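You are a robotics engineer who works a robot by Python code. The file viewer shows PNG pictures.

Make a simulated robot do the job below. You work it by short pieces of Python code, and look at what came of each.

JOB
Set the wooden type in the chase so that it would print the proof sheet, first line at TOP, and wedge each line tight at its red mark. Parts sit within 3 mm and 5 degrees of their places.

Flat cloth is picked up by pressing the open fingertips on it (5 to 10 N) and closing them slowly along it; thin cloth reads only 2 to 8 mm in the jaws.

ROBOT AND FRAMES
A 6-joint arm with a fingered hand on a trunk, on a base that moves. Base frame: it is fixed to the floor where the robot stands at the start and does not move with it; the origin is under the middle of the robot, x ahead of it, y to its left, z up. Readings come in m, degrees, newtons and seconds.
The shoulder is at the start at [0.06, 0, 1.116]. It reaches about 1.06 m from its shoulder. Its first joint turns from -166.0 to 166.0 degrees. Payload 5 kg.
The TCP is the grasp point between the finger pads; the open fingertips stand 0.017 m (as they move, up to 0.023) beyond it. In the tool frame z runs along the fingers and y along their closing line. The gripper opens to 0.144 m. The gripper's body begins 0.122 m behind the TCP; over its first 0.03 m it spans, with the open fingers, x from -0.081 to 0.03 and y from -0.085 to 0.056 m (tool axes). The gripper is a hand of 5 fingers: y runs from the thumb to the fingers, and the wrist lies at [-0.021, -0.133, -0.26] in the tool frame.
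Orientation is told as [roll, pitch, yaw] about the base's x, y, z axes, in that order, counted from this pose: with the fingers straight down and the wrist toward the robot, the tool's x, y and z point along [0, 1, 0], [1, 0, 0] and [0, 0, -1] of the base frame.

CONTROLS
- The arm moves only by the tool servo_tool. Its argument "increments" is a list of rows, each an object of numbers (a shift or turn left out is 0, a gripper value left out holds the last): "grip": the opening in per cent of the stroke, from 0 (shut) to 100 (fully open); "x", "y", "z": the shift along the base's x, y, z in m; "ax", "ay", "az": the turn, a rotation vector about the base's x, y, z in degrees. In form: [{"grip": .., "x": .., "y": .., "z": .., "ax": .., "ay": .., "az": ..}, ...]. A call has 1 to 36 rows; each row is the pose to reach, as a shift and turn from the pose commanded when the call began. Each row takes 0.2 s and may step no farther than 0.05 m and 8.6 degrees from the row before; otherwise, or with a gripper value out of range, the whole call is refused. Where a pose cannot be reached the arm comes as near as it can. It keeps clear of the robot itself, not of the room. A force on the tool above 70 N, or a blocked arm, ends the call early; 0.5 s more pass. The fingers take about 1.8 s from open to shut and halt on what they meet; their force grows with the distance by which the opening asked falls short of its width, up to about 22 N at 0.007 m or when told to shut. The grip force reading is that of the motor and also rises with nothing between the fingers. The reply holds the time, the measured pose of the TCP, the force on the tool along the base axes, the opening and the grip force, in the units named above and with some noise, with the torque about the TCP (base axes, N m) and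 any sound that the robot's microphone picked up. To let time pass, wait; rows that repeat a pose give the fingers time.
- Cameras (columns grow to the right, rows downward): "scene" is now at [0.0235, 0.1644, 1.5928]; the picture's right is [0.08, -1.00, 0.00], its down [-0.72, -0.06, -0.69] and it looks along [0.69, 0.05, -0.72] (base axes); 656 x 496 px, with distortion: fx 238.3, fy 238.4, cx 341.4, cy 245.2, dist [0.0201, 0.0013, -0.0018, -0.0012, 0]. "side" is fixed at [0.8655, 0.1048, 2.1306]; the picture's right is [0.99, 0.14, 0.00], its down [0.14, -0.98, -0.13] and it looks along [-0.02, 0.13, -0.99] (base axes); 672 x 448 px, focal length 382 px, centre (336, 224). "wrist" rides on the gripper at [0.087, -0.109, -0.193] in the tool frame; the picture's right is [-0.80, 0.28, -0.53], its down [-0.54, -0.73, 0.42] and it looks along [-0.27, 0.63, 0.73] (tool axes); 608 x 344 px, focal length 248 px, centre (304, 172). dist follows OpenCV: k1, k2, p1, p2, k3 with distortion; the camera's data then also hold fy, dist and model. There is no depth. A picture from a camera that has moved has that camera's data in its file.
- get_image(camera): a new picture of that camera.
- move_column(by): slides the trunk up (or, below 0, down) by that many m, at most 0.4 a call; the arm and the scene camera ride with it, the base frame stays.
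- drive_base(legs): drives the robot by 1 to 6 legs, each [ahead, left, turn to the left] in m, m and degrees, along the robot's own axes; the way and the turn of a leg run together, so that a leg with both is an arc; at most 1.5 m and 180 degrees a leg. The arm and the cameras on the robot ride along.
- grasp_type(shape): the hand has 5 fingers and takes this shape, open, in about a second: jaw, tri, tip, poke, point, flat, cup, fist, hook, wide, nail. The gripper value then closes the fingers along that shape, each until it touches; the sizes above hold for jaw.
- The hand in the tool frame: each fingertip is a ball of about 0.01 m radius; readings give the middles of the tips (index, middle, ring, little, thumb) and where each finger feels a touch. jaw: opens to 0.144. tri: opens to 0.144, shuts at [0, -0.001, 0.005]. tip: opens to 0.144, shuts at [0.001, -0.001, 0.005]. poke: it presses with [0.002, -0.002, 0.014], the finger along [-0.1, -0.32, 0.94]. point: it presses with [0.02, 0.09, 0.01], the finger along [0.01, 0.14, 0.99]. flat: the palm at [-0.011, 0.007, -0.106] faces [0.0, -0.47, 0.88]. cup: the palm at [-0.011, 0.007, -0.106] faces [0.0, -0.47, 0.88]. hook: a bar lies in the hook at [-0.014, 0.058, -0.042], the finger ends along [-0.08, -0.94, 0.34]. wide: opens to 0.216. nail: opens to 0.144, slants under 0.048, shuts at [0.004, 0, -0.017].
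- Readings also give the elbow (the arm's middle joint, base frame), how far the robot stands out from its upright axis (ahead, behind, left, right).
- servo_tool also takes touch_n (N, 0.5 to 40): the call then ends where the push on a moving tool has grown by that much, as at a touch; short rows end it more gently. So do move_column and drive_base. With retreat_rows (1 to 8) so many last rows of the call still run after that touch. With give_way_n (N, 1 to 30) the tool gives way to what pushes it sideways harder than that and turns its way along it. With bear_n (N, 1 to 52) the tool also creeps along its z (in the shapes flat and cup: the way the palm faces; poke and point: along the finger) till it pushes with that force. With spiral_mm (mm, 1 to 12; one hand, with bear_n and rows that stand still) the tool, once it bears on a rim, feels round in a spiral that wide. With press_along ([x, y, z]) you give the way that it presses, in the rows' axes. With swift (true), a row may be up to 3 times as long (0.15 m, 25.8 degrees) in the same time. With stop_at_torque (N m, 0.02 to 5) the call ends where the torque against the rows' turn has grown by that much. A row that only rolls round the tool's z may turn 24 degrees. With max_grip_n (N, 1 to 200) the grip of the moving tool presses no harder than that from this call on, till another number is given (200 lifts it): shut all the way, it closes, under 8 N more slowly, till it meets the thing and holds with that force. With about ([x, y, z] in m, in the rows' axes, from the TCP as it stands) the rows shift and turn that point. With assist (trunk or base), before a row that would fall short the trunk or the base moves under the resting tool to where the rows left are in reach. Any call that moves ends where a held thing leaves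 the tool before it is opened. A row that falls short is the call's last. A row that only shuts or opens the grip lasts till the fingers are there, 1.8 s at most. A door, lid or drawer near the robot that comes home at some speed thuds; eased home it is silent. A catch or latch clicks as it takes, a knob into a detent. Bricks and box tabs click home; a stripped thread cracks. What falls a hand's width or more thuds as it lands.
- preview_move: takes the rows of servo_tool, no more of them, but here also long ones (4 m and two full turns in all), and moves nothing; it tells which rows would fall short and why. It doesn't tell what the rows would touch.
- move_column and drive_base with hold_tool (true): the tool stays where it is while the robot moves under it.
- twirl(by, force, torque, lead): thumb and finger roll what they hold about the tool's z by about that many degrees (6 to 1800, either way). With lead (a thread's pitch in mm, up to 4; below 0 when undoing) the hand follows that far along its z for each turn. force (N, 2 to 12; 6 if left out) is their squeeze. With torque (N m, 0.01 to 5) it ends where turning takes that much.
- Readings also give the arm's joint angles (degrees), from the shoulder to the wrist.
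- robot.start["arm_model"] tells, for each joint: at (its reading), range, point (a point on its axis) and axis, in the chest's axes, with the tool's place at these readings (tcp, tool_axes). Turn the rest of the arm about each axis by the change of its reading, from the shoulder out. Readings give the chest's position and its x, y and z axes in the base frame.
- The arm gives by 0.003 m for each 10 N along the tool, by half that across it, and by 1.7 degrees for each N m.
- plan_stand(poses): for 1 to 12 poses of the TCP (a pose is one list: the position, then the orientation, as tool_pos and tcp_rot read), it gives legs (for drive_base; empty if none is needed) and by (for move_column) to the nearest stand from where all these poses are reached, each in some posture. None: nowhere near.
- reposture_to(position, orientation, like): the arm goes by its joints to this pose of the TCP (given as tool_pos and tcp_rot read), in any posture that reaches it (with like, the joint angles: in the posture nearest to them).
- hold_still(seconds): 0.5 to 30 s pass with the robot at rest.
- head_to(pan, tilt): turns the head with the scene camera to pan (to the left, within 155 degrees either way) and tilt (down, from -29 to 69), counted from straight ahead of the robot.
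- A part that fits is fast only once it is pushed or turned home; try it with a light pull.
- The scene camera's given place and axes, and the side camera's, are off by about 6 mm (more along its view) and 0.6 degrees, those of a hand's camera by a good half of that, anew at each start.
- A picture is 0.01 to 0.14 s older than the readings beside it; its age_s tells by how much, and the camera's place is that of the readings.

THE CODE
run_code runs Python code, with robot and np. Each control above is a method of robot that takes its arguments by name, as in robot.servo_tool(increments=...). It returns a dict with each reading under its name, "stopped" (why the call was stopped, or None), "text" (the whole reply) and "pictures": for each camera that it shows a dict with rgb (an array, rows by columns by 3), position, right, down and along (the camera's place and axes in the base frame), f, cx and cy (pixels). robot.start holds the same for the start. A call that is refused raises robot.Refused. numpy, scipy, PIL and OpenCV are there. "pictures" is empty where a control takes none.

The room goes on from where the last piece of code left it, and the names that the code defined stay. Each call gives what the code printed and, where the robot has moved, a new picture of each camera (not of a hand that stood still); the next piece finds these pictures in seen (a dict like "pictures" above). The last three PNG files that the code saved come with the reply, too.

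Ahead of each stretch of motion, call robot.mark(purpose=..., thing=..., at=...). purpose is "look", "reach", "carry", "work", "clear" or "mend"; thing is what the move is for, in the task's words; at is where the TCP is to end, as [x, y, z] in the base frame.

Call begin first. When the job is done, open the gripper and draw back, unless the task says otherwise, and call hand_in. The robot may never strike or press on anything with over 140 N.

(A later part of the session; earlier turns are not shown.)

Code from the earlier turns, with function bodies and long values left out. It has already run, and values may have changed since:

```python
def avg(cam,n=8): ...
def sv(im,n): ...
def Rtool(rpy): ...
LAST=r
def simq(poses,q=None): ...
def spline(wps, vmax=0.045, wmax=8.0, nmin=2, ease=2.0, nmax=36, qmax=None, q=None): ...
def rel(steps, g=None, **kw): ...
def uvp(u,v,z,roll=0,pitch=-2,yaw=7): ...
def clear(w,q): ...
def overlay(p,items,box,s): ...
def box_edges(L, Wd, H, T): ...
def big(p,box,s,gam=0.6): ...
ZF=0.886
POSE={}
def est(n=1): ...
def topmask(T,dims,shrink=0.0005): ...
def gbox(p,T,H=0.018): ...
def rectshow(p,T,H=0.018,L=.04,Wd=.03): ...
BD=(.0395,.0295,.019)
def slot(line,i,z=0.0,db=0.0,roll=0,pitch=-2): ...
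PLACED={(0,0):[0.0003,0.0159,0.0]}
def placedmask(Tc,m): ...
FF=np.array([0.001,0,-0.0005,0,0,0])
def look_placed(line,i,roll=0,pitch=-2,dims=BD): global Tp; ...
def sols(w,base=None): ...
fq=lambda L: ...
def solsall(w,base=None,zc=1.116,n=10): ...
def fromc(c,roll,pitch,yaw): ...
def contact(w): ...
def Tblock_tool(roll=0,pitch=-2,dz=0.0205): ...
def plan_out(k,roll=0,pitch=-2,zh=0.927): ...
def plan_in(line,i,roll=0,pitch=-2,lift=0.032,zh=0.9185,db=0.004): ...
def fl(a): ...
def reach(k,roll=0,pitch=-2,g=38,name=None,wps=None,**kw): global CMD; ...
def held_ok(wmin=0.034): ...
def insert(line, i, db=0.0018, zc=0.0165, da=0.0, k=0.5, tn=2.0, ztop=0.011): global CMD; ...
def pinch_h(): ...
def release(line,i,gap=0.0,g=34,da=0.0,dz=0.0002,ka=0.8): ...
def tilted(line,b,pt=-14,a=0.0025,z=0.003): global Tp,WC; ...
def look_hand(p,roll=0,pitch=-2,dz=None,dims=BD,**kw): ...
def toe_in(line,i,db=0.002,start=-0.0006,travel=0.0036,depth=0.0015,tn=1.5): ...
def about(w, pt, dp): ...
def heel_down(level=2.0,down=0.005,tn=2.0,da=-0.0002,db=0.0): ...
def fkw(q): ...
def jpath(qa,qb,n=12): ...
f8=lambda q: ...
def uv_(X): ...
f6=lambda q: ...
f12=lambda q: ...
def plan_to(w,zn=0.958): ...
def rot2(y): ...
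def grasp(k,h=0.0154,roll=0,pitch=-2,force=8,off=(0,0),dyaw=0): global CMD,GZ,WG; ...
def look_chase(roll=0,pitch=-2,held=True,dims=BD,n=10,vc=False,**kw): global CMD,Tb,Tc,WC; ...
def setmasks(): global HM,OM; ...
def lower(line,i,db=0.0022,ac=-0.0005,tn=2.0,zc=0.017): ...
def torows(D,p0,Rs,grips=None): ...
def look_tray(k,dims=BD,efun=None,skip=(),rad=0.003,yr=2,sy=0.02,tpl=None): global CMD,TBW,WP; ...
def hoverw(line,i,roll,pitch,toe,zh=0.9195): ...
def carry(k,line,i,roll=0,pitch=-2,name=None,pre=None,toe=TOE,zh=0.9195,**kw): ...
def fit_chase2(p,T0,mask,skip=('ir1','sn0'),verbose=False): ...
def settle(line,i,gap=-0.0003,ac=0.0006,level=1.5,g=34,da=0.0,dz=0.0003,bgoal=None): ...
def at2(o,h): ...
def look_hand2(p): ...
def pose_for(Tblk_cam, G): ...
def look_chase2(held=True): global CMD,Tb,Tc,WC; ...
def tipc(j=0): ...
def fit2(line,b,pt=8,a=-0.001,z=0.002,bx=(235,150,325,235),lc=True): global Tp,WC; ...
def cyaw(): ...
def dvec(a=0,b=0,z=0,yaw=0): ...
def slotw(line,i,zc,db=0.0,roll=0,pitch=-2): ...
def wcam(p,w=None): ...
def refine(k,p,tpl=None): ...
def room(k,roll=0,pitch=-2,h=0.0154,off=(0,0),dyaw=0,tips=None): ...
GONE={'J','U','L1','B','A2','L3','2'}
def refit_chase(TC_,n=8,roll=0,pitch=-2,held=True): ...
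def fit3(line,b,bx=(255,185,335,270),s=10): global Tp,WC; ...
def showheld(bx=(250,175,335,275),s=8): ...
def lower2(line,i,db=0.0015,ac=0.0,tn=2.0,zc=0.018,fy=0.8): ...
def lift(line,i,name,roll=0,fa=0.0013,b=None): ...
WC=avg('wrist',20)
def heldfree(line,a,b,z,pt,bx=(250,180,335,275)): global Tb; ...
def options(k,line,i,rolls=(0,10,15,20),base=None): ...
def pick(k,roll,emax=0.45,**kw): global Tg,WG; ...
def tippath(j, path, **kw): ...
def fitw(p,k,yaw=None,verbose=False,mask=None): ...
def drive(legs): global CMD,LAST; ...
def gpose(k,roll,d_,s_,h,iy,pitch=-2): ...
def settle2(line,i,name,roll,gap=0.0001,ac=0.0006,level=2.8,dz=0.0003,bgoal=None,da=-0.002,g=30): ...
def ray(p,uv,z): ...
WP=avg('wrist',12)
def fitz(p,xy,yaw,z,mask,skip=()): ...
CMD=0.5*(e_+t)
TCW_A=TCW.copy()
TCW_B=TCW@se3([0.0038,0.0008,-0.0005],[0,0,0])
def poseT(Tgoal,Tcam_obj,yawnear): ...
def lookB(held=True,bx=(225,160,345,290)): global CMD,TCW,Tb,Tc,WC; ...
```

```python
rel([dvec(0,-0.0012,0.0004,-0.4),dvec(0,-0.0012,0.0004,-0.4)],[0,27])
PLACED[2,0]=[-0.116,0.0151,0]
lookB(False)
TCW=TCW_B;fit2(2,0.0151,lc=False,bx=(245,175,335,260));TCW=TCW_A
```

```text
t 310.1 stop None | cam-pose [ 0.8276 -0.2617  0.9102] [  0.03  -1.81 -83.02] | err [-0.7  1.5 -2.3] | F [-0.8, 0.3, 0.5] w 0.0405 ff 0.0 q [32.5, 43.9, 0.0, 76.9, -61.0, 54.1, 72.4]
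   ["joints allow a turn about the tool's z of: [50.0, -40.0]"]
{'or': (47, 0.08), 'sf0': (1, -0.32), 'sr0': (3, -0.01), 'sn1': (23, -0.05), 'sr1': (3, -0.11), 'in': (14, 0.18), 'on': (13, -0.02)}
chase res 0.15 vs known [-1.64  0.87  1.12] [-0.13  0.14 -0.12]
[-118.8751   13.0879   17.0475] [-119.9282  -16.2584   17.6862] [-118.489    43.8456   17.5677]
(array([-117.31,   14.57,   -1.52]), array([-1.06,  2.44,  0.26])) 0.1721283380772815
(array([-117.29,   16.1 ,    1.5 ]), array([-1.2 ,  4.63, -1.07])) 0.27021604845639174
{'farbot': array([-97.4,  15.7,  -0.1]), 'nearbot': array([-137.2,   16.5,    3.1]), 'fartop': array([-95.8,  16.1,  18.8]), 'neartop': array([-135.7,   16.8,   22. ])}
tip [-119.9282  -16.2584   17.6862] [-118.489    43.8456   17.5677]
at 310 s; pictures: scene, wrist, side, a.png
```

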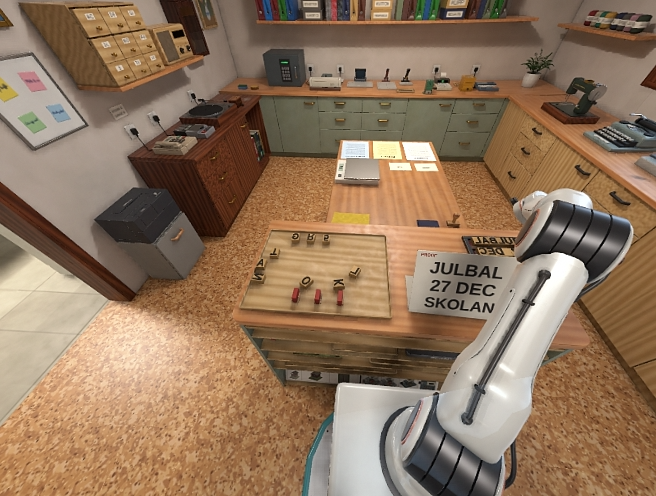

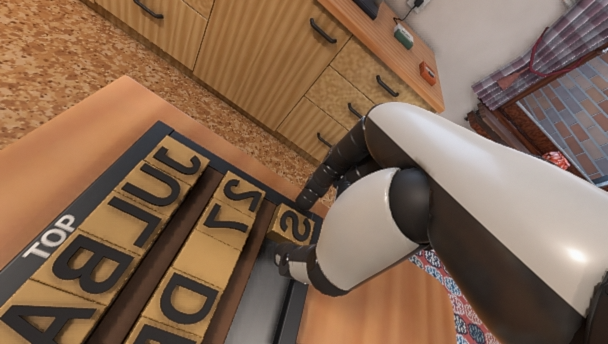

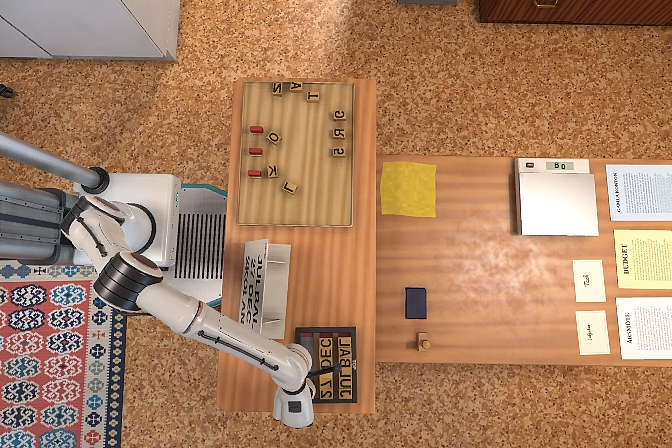

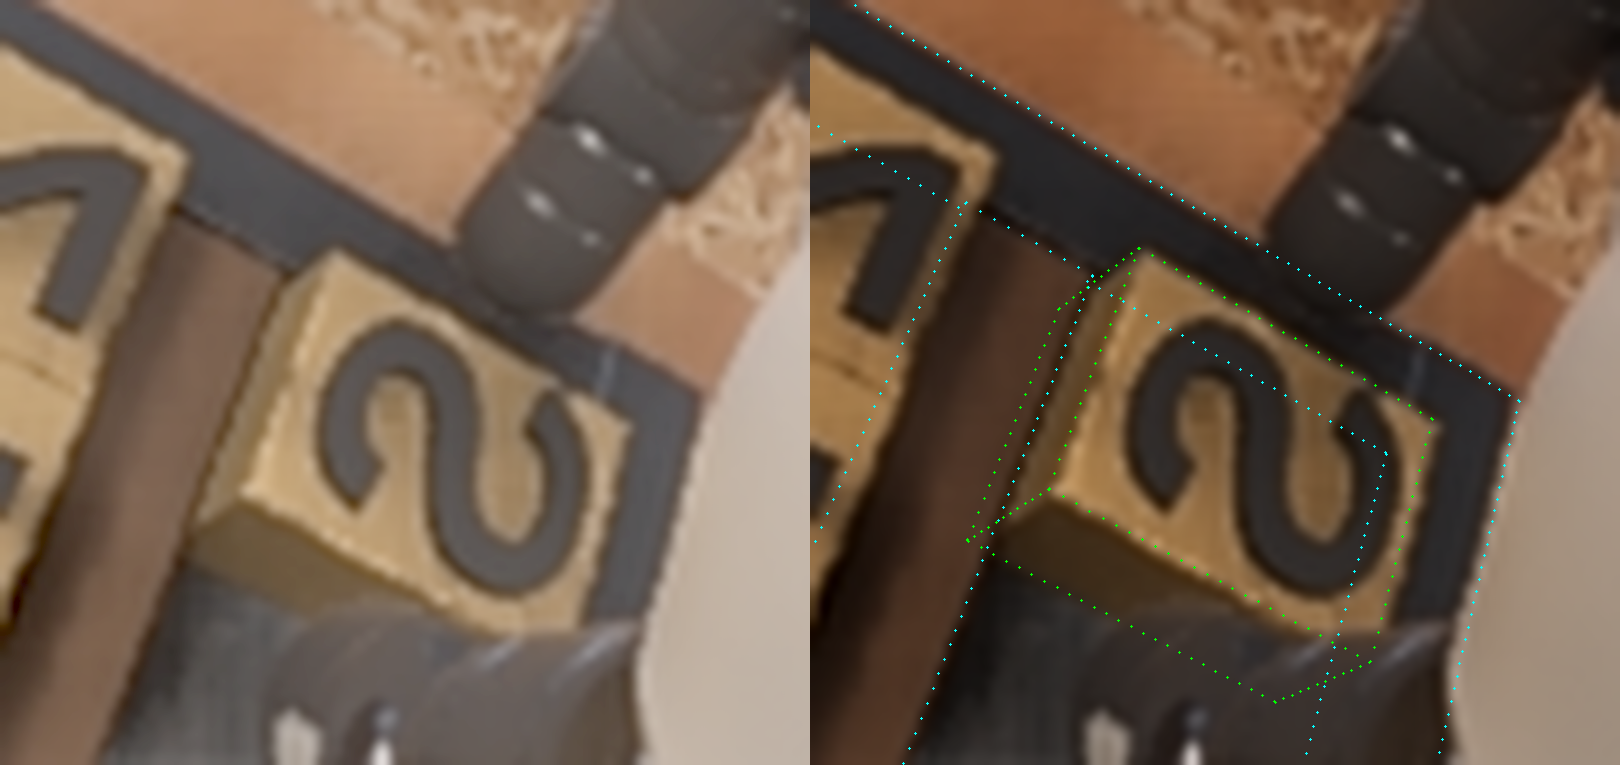

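```python
GONE.add('S');k='K';POSE['K']=np.array([0.6152,0.4147,106.8]);r_=15
w=fromc(np.r_[POSE[k][:2],0.927],r_,-2,POSE[k][2])
near=w+np.r_[0.022,-0.008,0.032,0,0,-4]
wps=[CMD+[0,0,0.032,0,0,0],uvp(0.86,-0.18,0.965,6,-2,-52),uvp(0.875,0.08,0.975,13,-2,10),uvp(0.78,0.27,0.975,15,-2,70),near,w]
W=[np.array(w_,float)+FF*min(1,i/(len(wps)-2)) for i,w_ in enumerate(wps)]
D=spline([CMD]+W,0.045,8.0,2,2.0,qmax=14)
Q,E=simq([(w_[:3],Rtool(w_[3:])) for w_ in D]);print(len(D),E.max(),min(clear(w_,q) for w_,q in zip(D,Q)));print(np.round(Q[::3]))
if len(D)<=36:
    reach('K',r_,wps=wps);look_tray('K');room('K',r_)
```

```text
30 9.783974340002026e-05 (np.float64(0.06939870544862059), 'arm4')
[[  32.   43.   77.  -61.   55.   71.]
 [  27.   33.   87.  -57.   45.   69.]
 [  21.   25.   99.  -46.   27.   59.]
 [  18.   21.  105.  -12.   16.   21.]
 [  17.   21.  106.   22.   17.  -21.]
 [  15.   22.  103.   42.   30.  -59.]
 [  11.   26.   99.   41.   47.  -80.]
 [   6.   28.   96.   34.   63.  -97.]
 [   0.   29.   94.   24.   78. -112.]
 [  -7.   29.   96.   15.   89. -128.]]
rows 30 ikerr 0.0001 clear 0.069 arm4 qend [  -9.   30.   99.   16.   86. -132.] min|q6| 16.0
t 317.1 stop None | cam-pose [0.617  0.4151 0.9321] [ 15.28  -2.12 106.75] | err [-0.5  0.5  1. ] | F [0.3, -0.3, -0.7] w 0.052 ff 0.1 q [-8.5, 30.3, 0.0, 98.6, 15.6, 86.4, -131.9]
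   ["joints allow a turn about the tool's z of: [70.0, -40.0]"]
   real-wanted [ 1.3 -0.3  1.2  0.2 -0.  -0.1]
   by glyph [  0.6147   0.4137 106.0748] 0.14 0.81
K seen at [  0.6142   0.4123 106.4355] change [-1.  -2.4 -0.4] res 0.39
   index centre to blocks [(15.3, 'K'), (37.4, 'W2'), (39.3, 'W3')] z 15.6 u,v 0.6529 0.3690
   thumb centre to blocks [(19.3, 'K'), (33.1, 'L2'), (49.1, 'W3')] z 13.8 u,v 0.6675 0.2958
at 317 s; pictures: scene, wrist, side, a.png
```

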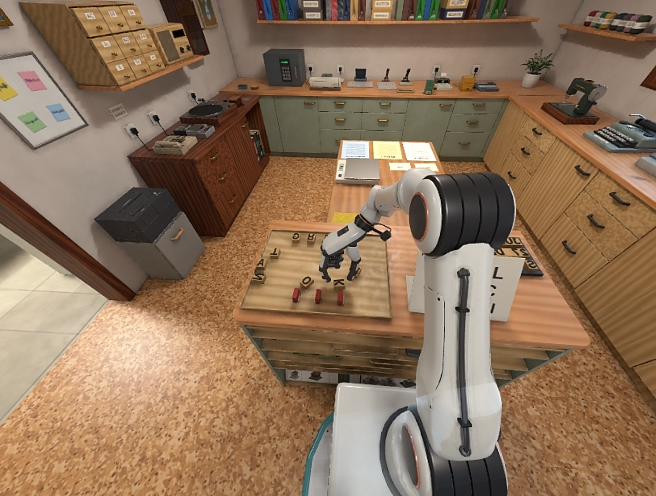

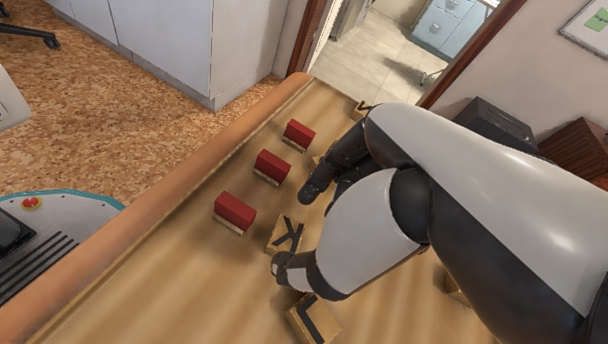

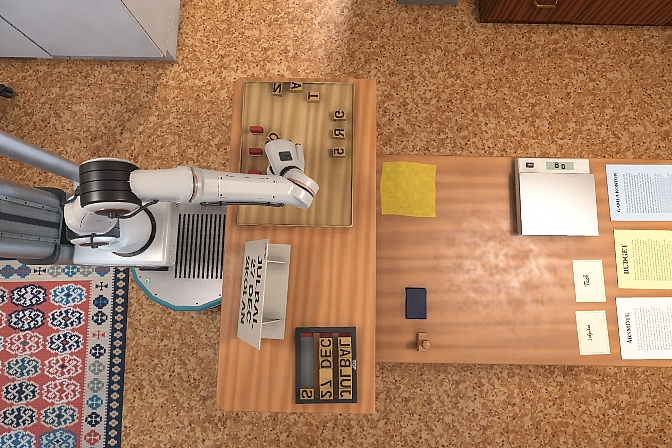

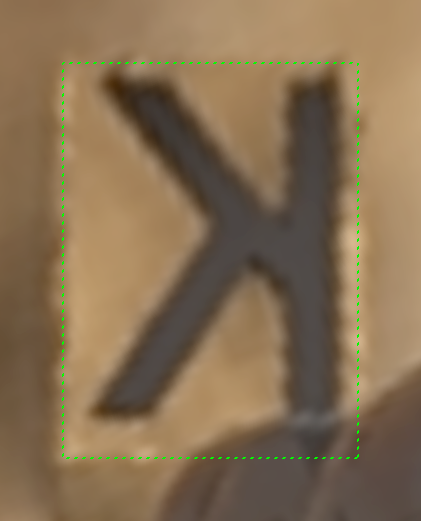

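```python
PK=wcam(WP);POSE['K']=np.array([0.6146,0.4134,106.2])
pick('K',15,h=0.0149)
carry('K',2,1,15,pre=[CMD+[0,0,0.035,0,0,0],uvp(0.79,0.25,0.975,15,-2,65),uvp(0.875,0.03,0.972,15,-1,25),uvp(0.85,-0.2,0.96,15,1.5,11)],zh=0.9215)
assert not LAST['stopped']
look_chase(15,vc=True);showheld()
```

```text
t 319.7 stop None | cam-pose [0.6174 0.4119 0.9046] [ 15.09  -1.94 106.19] | err [ 1.1  0.1 -0.9] | F [0.5, 0.4, 0.5] w 0.0363 ff 3.6 q [-8.3, 32.5, 0.0, 99.8, 17.6, 82.9, -132.7]
   ['touch: [[-0.0002, 0.0209, 0.0047], -, -, -, [-0.0012, -0.0225, 0.0071]]', "joints allow a turn about the tool's z of: [70.0, -40.0]"]
   at grasp real-wanted [ 1.2 -0.2 -1.   0.1  0.1 -0. ]
   tips [-0.0005, 0.028, 0.0053] [-0.0001, -0.0287, 0.0043]
Traceback (most recent call last):
  File "code164", line 2, in <module>
    pick('K',15,h=0.0149)
    ~~~~^^^^^^^^^^^^^^^^^
  File "code125", line 4, in pick
    grasp(k,roll=roll,**kw);held_ok(0.032)
                            ~~~~~~~^^^^^^^
  File "code53", line 3, in held_ok
    w=LAST['grip_width'];print('   tips',LAST['fingertips'][0],LAST['fingertips'][4]);assert wmin<w<0.043 and LAST['finger_force']>5,w
                                                                                             ^^^^^^^^^^^^^^^^^^^^^^^^^^^^^^^^^^^^^^^
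AssertionError: 0.0363
at 320 s; pictures: scene, wrist, side
```

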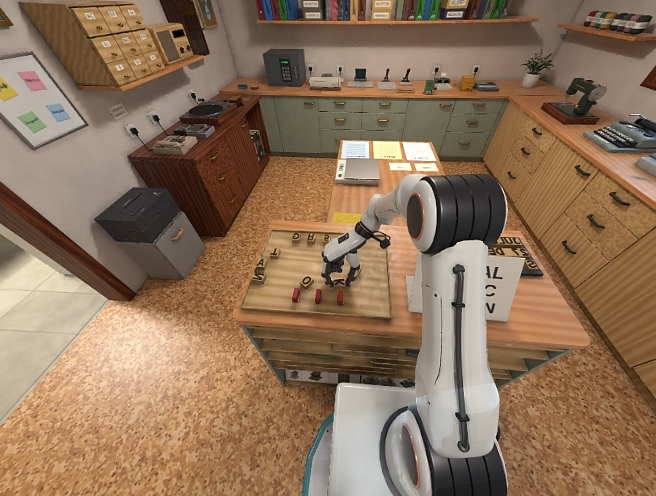

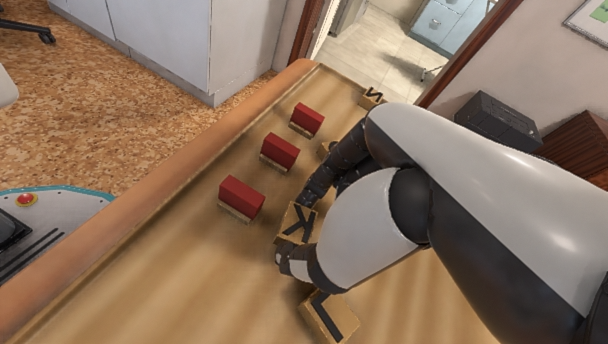

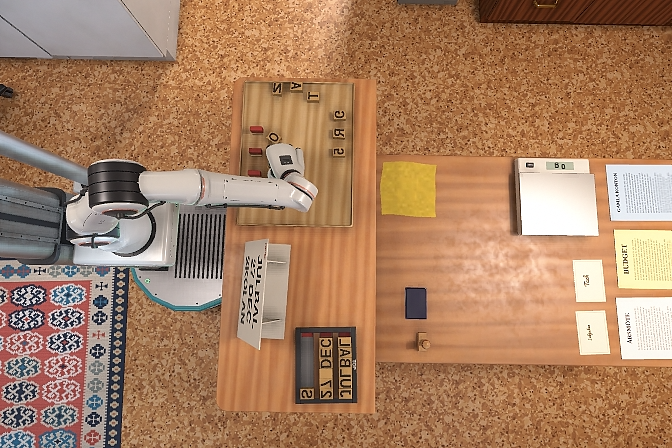

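```python
rr=robot.hold_still(seconds=0.5);LAST=rr
print(rr['grip_width'],rr['finger_force'],rr['contact_force'],rr['fingertips'][0],rr['fingertips'][4],[l for l in rr['text'].split('\n') if l.startswith('touch')])
WG=avg('wrist',12);Tg,e=look_hand(WG,15);PK2=wcam(WG,est())
sv(np.hstack([big(WG,(245,170,340,290),7),overlay(WG,[(Tg,box_edges(*BD,Tg),(0,255,0))],(245,170,340,290),7)]),'a.png')
```

```text
0.0363 4.0 [-0.5, 0.7, 0.2] [-0.0005, 0.028, 0.0053] [0.0004, -0.0292, 0.0039] ['touch: [[-0.0003, 0.0206, 0.0056], -, -, -, [-0.0015, -0.0232, 0.0063]]']
in hand vs nominal [-0.86 -0.41  0.18] [-0.16 -0.2   0.2 ] res 0.24 tips -0.8
at 320 s; pictures: scene, wrist, side, a.png
```

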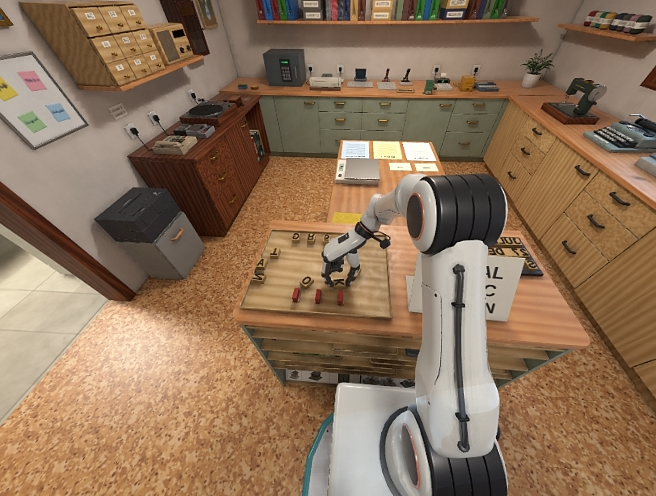

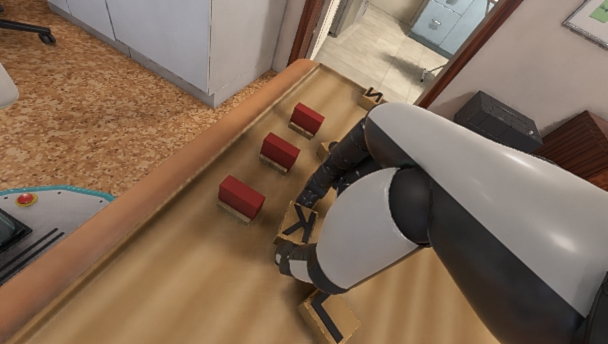

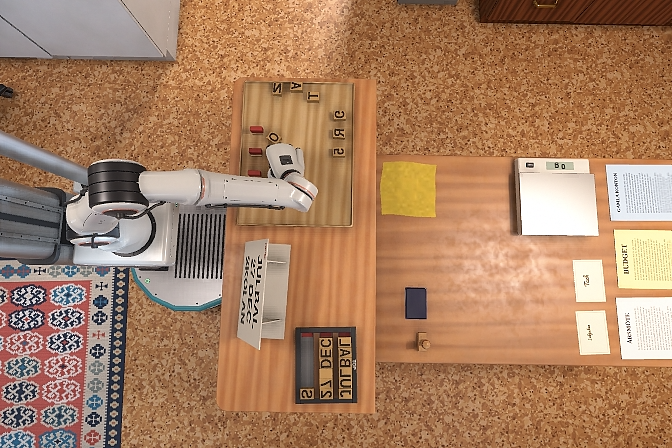

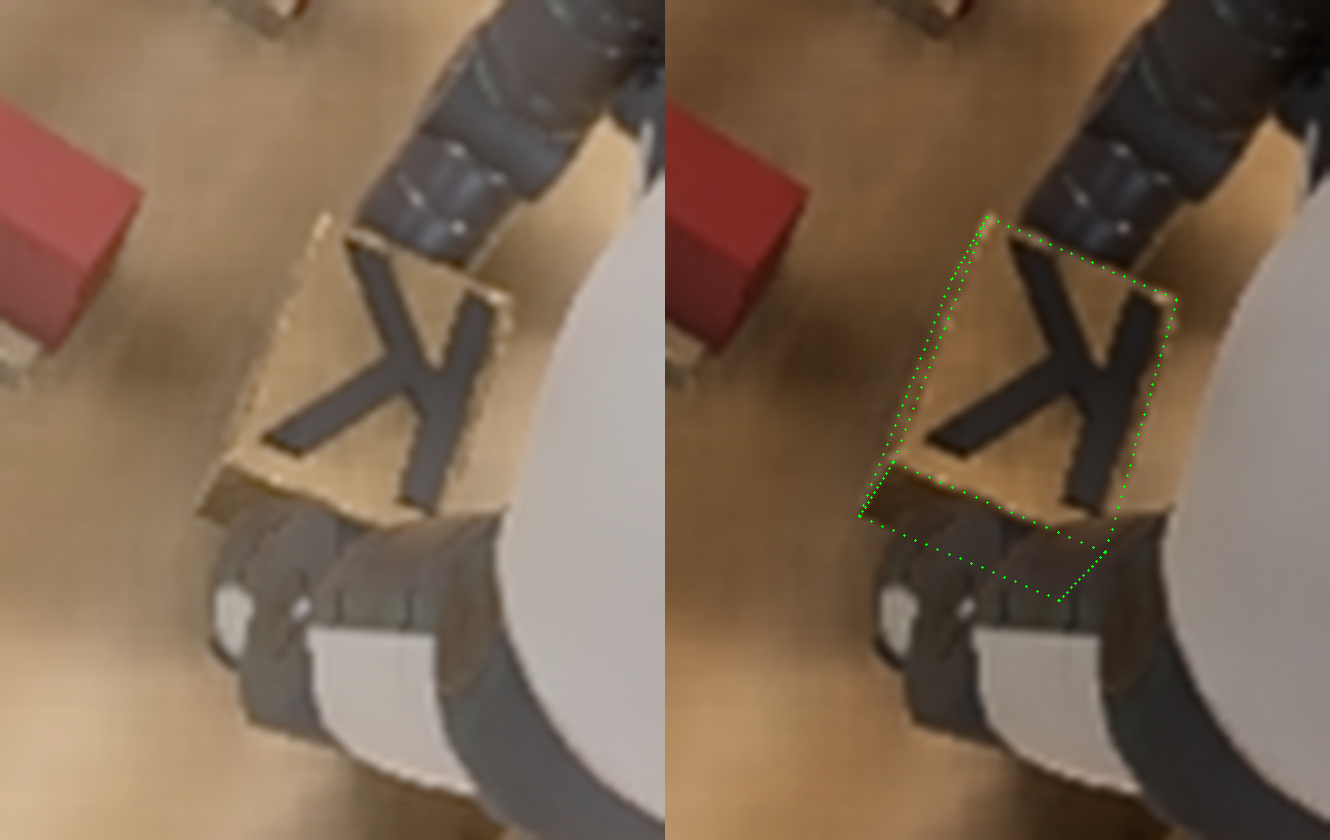

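```python
robot.mark(purpose='mend',thing='type K',at=fl(CMD[:3]+[0,0,0.002]))
z0=est()[2]
rel([np.zeros(6),np.r_[0,0,0.0012,0,0,0],np.r_[0,0,0.002,0,0,0],np.r_[0,0,0.002,0,0,0]],[31,31,31,0],max_grip_n=8)
e_=est();print('rose',e_[2]-z0);GZ=ZF+0.0153+0.0048;held_ok(0.032)
WG=avg('wrist',12);Tg,e=look_hand(WG,15);GONE.add('K')
sv(np.hstack([big(WG,(245,170,340,290),7),overlay(WG,[(Tg,box_edges(*BD,Tg),(0,255,0))],(245,170,340,290),7)]),'a.png')
```

```text
t 322.9 stop None | cam-pose [0.6155 0.4126 0.9069] [ 15.17  -1.9  106.26] | err [-1.4  0.8 -0.2] | F [-0.1, -0.5, -0.4] w 0.039 ff 8.3 q [-8.3, 32.3, 0.0, 99.8, 17.6, 83.1, -132.7]
   ['touch: [[0.0001, 0.0204, 0.0047], -, -, -, [-0.0003, -0.0191, 0.0036]]', "joints allow a turn about the tool's z of: [70.0, -40.0]"]
rose 0.0019276499700477956
   tips [-0.0005, 0.028, 0.0053] [-0.0006, -0.0281, 0.0043]
in hand vs nominal [-0.81 -0.73 -0.16] [-0.29 -0.2   0.87] res 0.41 tips -0.4
at 323 s; pictures: scene, wrist, side, a.png
```

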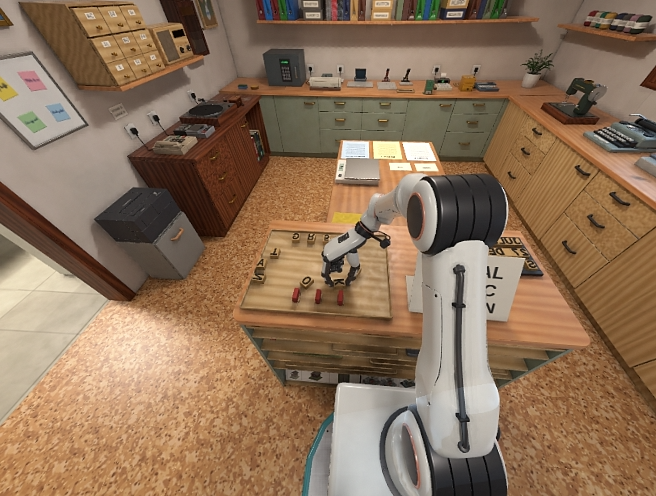

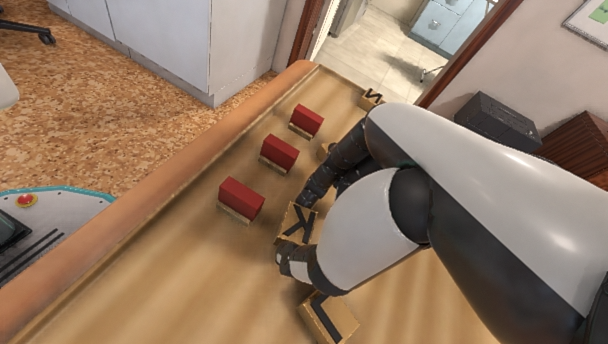

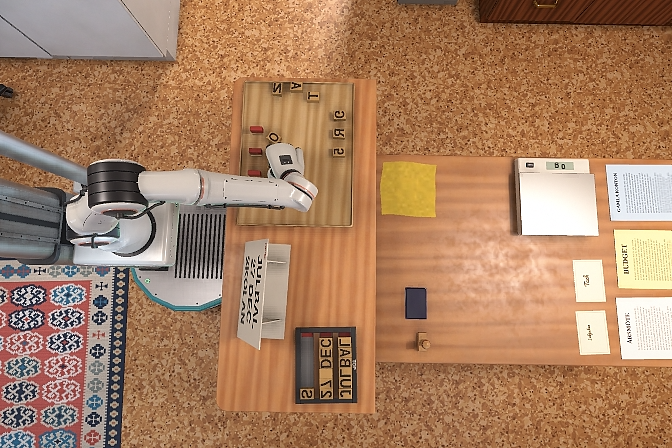

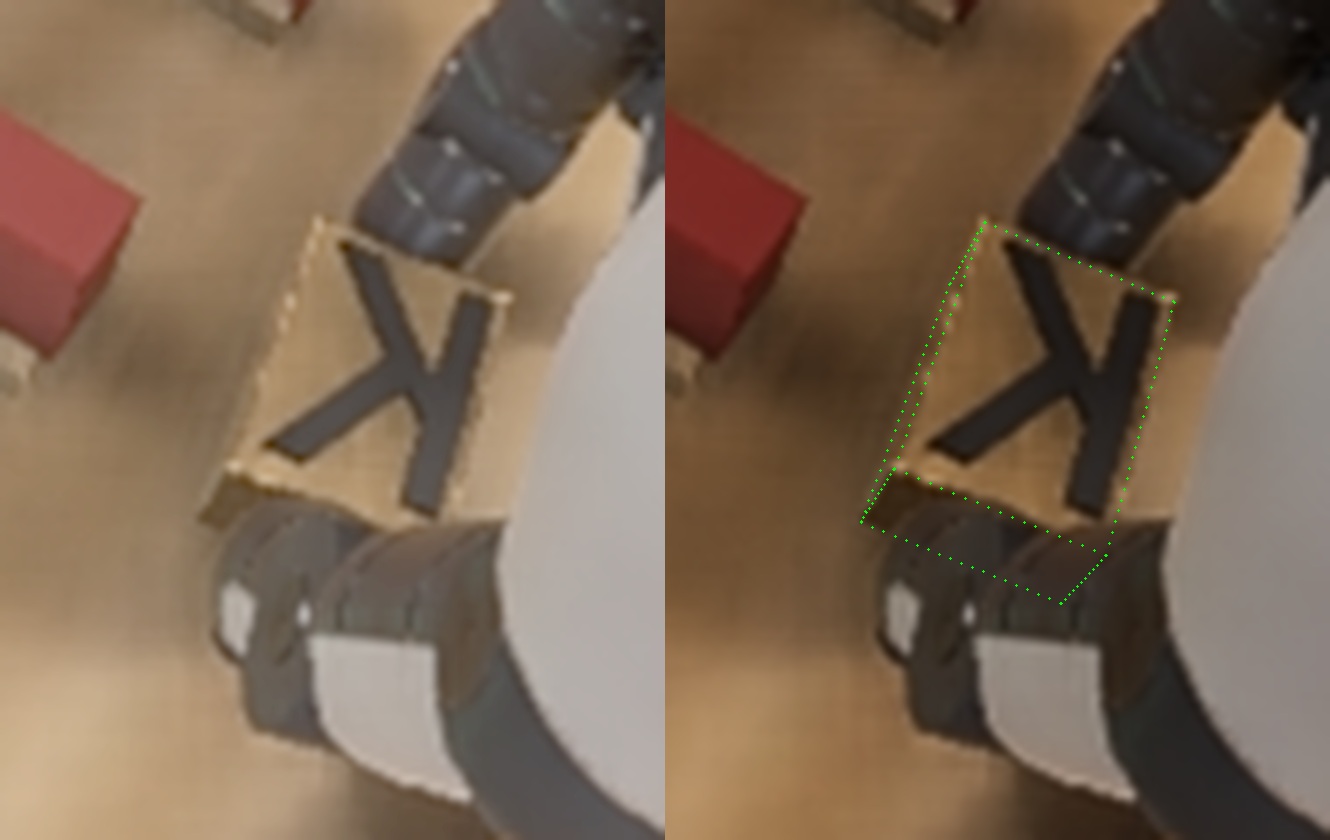

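```python
GZ=ZF+0.0148+0.0048;Tg,e=look_hand(WG,15)
carry('K',2,1,15,pre=[CMD+[0,0,0.035,0,0,0],uvp(0.79,0.25,0.975,15,-2,65),uvp(0.875,0.03,0.972,15,-1,25),uvp(0.85,-0.2,0.96,15,1.5,11)],zh=0.9215)
assert not LAST['stopped']
look_chase(15,vc=True);showheld()
```

```text
in hand vs nominal [-0.94 -0.68 -0.31] [-0.31 -0.2   0.97] res 0.37 tips -0.4
rows 23 ikerr 0.0000 clear 0.082 cam qend [ 51.  54.  58.  21.  73. -86.] min|q6| 55.0
t 328.8 stop None | cam-pose [ 0.8246 -0.2275  0.9258] [15.05  1.95  8.84] | err [ 0.2  0.8 -0.9] | F [-0.7, 0.0, -0.5] w 0.0387 ff 8.2 q [50.7, 53.8, 0.0, 57.9, 20.7, 73.3, -85.6]
   ['touch: [[-0.0007, 0.0208, 0.0048], -, -, -, [0.0005, -0.0184, 0.0034]]', "joints allow a turn about the tool's z of: [120.0, -20.0]"]
   real-wanted [-1.   0.8  0.1  0.1 -0.   0.2]
{'of': (6, -0.05), 'ol': (63, 0.35), 'if': (1, 0.2), 'sf0': (3, -0.37), 'sl0': (5, -0.43), 'sf1': (4, 0.17), 'sn1': (17, 0.94), 'sl1': (5, -0.47), 'il0': (13, 0.02), 'il1': (13, -0.21), 'il2': (13, 0.55), 'in': (43, 0.04), 'on': (49, -0.34)}
chase res 0.34 vs known [ 0.35  1.04 -0.25] [-0.13  0.04  0.15]
in hand vs nominal [-0.76  0.05  0.48] [ 0.04 -0.07 -0.89] res 0.3 tips -0.4
held in chase [-116.76   50.23   20.9 ] [ 0.18  3.85 -0.86]
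[-115.0923   50.137    34.139 ] [-87.4584  49.7962  32.5964] [-143.2856   51.302    35.7173]
at 329 s; pictures: scene, wrist, side, a.png
```

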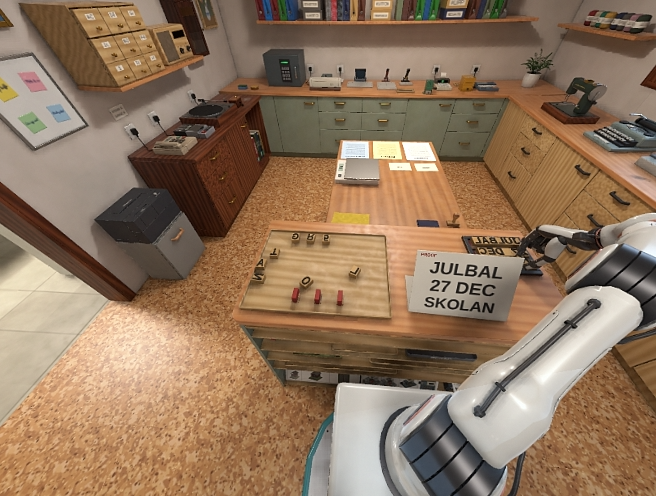

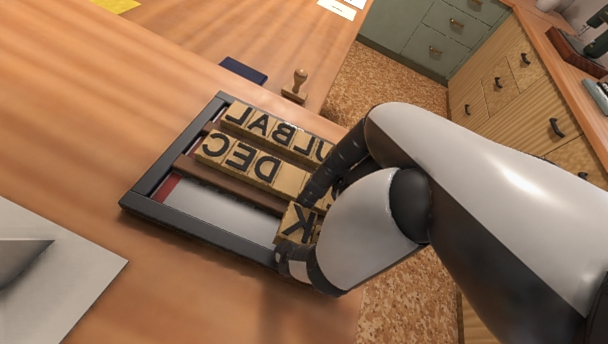

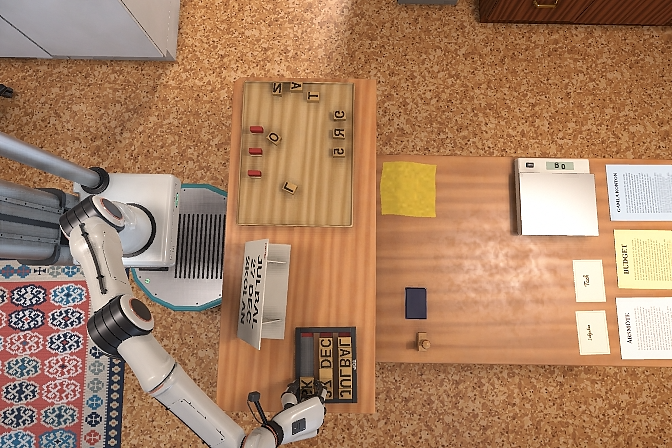

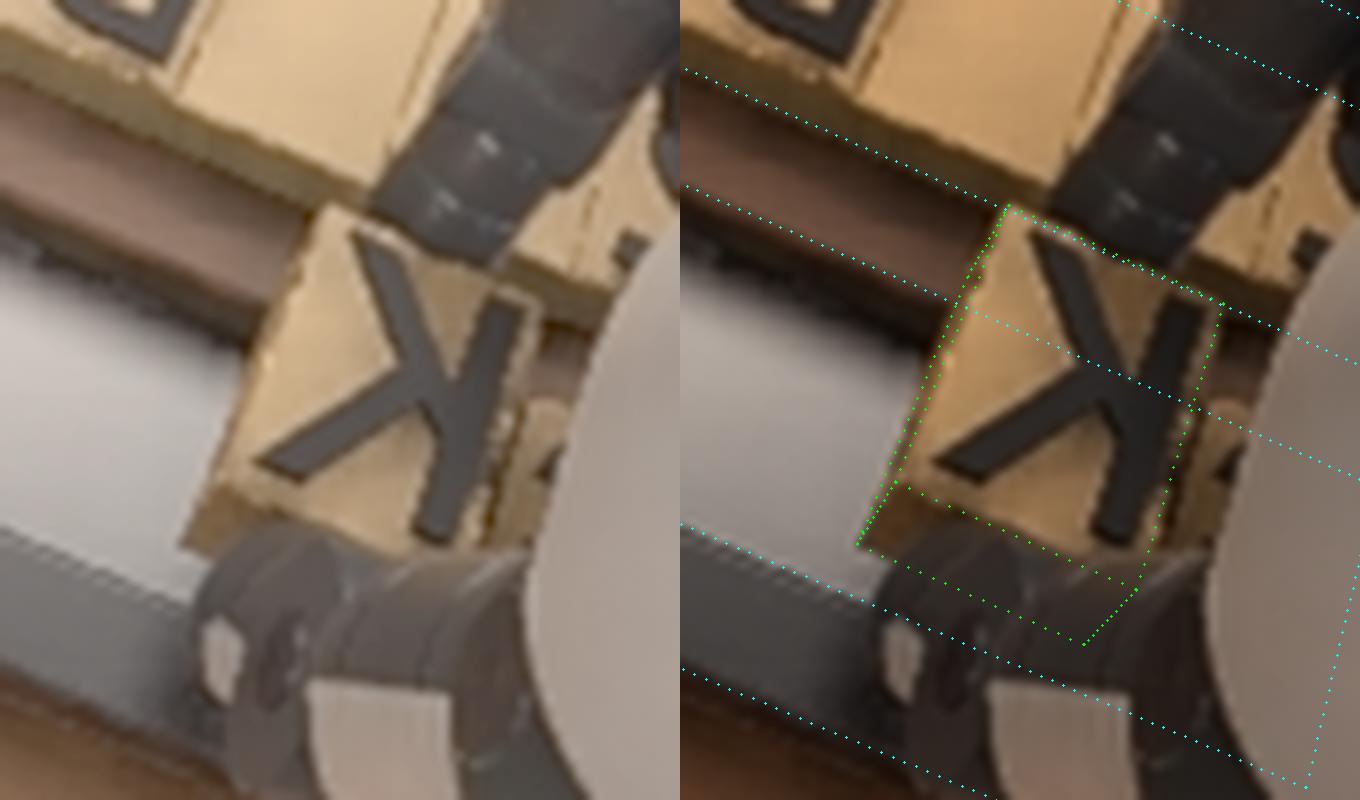

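```python
lower(2,1,db=0.0022,ac=-0.0006)
look_chase(15,vc=True);showheld()
```

```text
shift [ 0.6 -2.9  0.   0.   0.   0.9]
t 330.9 stop stopped in row 8: the force on the tool changed by as much as was asked; the commanded pose now lies on the row's line, as far along as the tool got | cam-pose [ 0.8242 -0.2302  0.9126] [15.09  1.96  9.24] | err [-0.7  0.1  2.5] | F [0.1, -0.1, 1.8] w 0.0391 ff 8.1 q [50.8, 55.5, 0.0, 56.9, 21.0, 73.2, -86.6]
   ['touch: [[-0.0011, 0.021, 0.0056], -, -, -, [0.001, -0.02, 0.0045]]', "joints allow a turn about the tool's z of: [130.0, -20.0]", "stopped in row 8: the force on the tool changed by as much as was asked; the commanded pose now lies on the row's line, as far along as the tool got"]
{'of': (6, -0.16), 'ol': (63, 0.35), 'if': (1, 0.77), 'sf0': (2, -0.09), 'sl0': (5, -0.39), 'sf1': (4, -0.02), 'sn1': (7, 0.68), 'sl1': (5, 0.7), 'il0': (13, -0.05), 'il1': (13, -0.41), 'il2': (13, 0.22), 'in': (42, 0.08), 'on': (44, -0.27)}
chase res 0.29 vs known [-0.18  0.04 -0.35] [-0.16  0.02  0.21]
in hand vs nominal [-1.26 -0.37  0.15] [-0.08 -0.33 -0.87] res 0.37 tips -1.0
held in chase [-117.28   47.81    6.71] [ 0.12  3.63 -0.5 ]
[-115.0876   48.1258   20.2418] [-87.4529  47.9485  18.685 ] [-145.2052   48.3753   21.1811]
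at 331 s; pictures: scene, wrist, side, a.png
```

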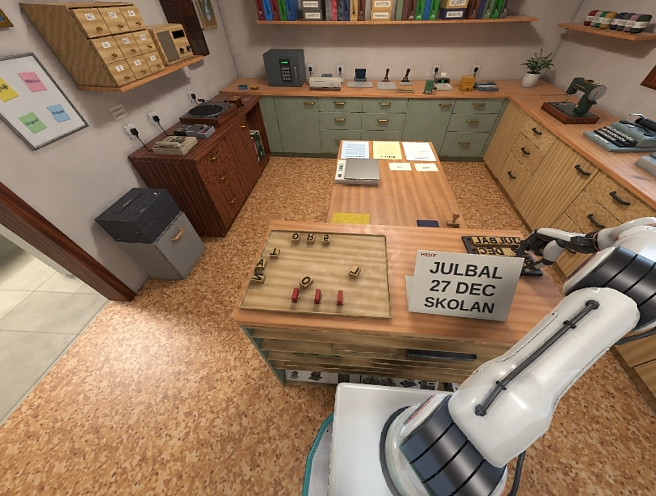

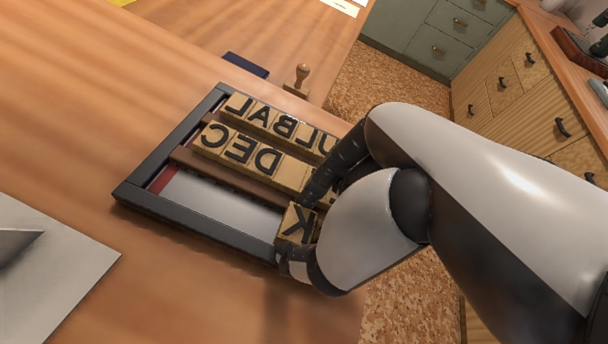

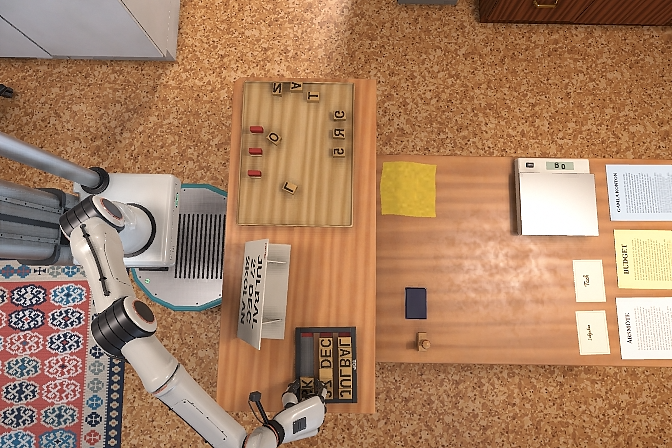

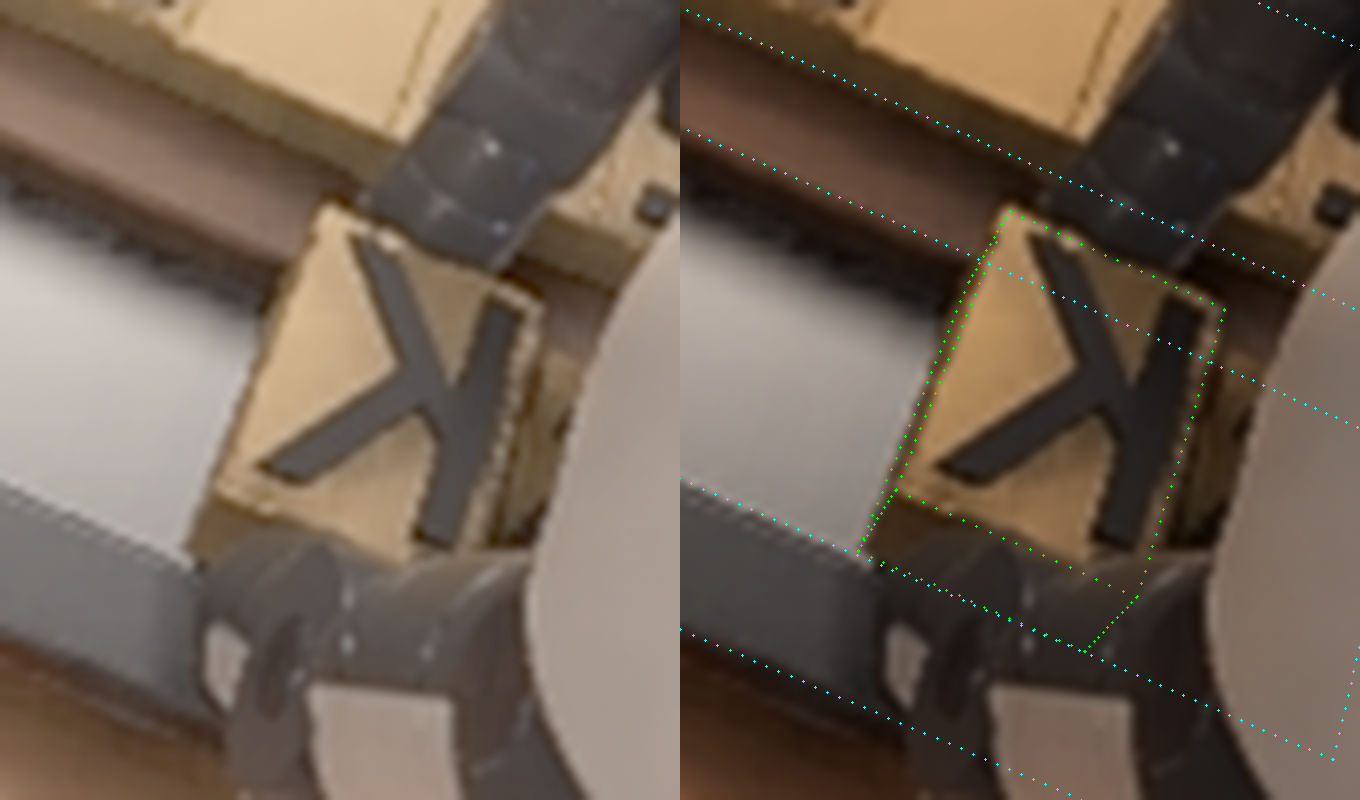

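```python
settle2(2,1,'type K',15,ac=0.0003,level=2.6)
```

```text
slide -2.6, across 1.6
t 332.2 stop None | cam-pose [ 0.8262 -0.2343  0.9123] [14.76 -0.42  9.15] | err [ 0.9 -1.3  0.9] | F [-0.9, -0.3, 2.9] w 0.0408 ff 0.0 q [51.5, 55.1, 0.0, 58.4, 24.3, 71.8, -89.4]
   ['mean force: [-1.36, -0.04, 2.11]', 'touch: [[0.0011, 0.0313, 0.0063], -, -, -, [-0.0041, -0.0282, 0.012]]', "joints allow a turn about the tool's z of: [130.0, -20.0]"]
   tips [-0.0005, 0.028, 0.0053] [0.0009, -0.0318, 0.0035]
chase res 0.35 vs known [ 0.24  0.38 -0.04] [-0.14  0.03  0.06]
    [-86.3122  43.5987  19.7899] [-146.132    43.9801   21.4283]
(array([-115.29,   43.62,   -0.98]), array([-0.23, -0.18, -1.29])) 0.29
(array([-114.75,   43.78,    3.6 ]), array([-0.36, -9.33, -0.95])) 0.27
(array([-114.42,   43.74,    3.14]), array([-0.97,  7.31, -2.22])) 0.32
at 332 s; pictures: scene, wrist, side, a.png
```

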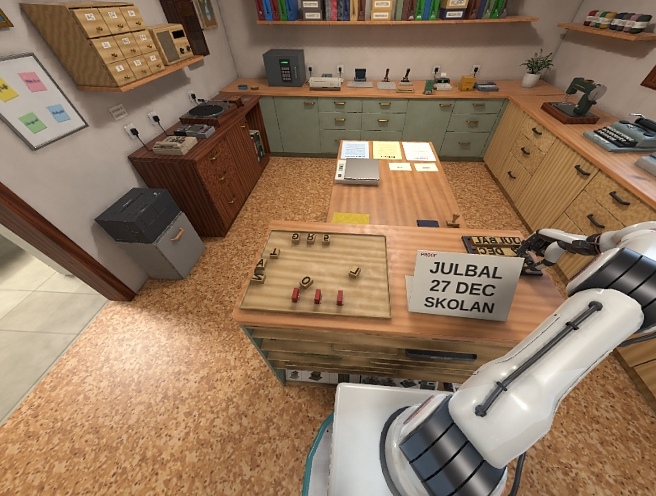

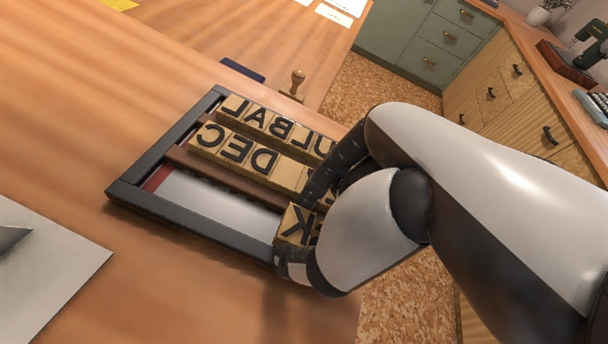

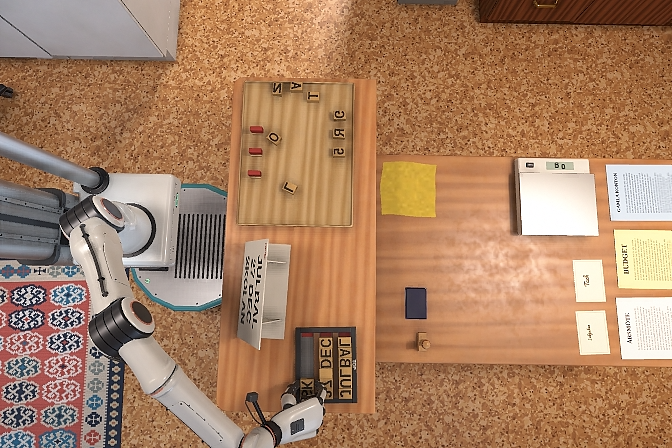

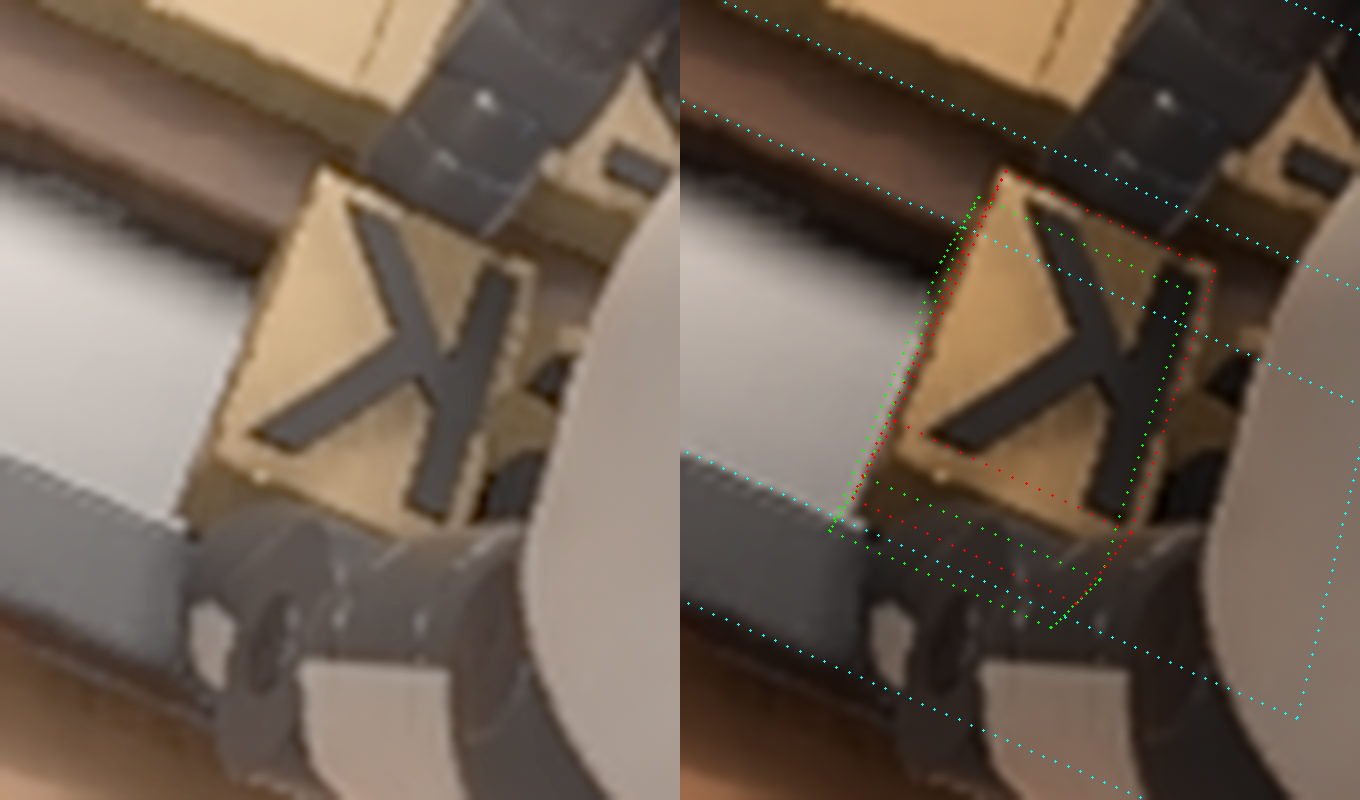

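```python
rel([dvec(-0.0015,0.0003,0.0004),dvec(-0.003,0.0005,0.0006),dvec(-0.003,0.0005,0.0006)],[32.5,32.5,32.5])
look_chase(15,held=False);print('   ',tipc(0),tipc(4));fit3(2,0.045,bx=(250,180,335,280),s=8)
```

```text
t 333.0 stop None | cam-pose [ 0.8224 -0.2335  0.9117] [14.72 -0.64  9.17] | err [-0.8  0.8 -1.3] | F [-1.0, -0.2, 0.8] w 0.0482 ff 0.1 q [51.7, 54.5, 0.0, 59.5, 24.7, 71.5, -89.9]
   ['touch: [[-0.0044, 0.0409, 0.0066], -, -, -, -]', "joints allow a turn about the tool's z of: [130.0, -20.0]"]
chase res 0.39 vs known [ 0.02  0.3  -0.45] [-0.16  0.04  0.09]
    [-86.6729  46.1725  19.9049] [-150.5787   45.596    20.3167]
(array([-116.9 ,   45.41,   -1.02]), array([-0.62, -0.61, -0.98])) 0.2
(array([-115.29,   45.44,    3.46]), array([-0.  , -8.36, -0.93])) 0.24
(array([-117.12,   45.74,    3.52]), array([-1.09, 12.8 , -2.56])) 0.32
at 333 s; pictures: scene, wrist, side, a.png
```

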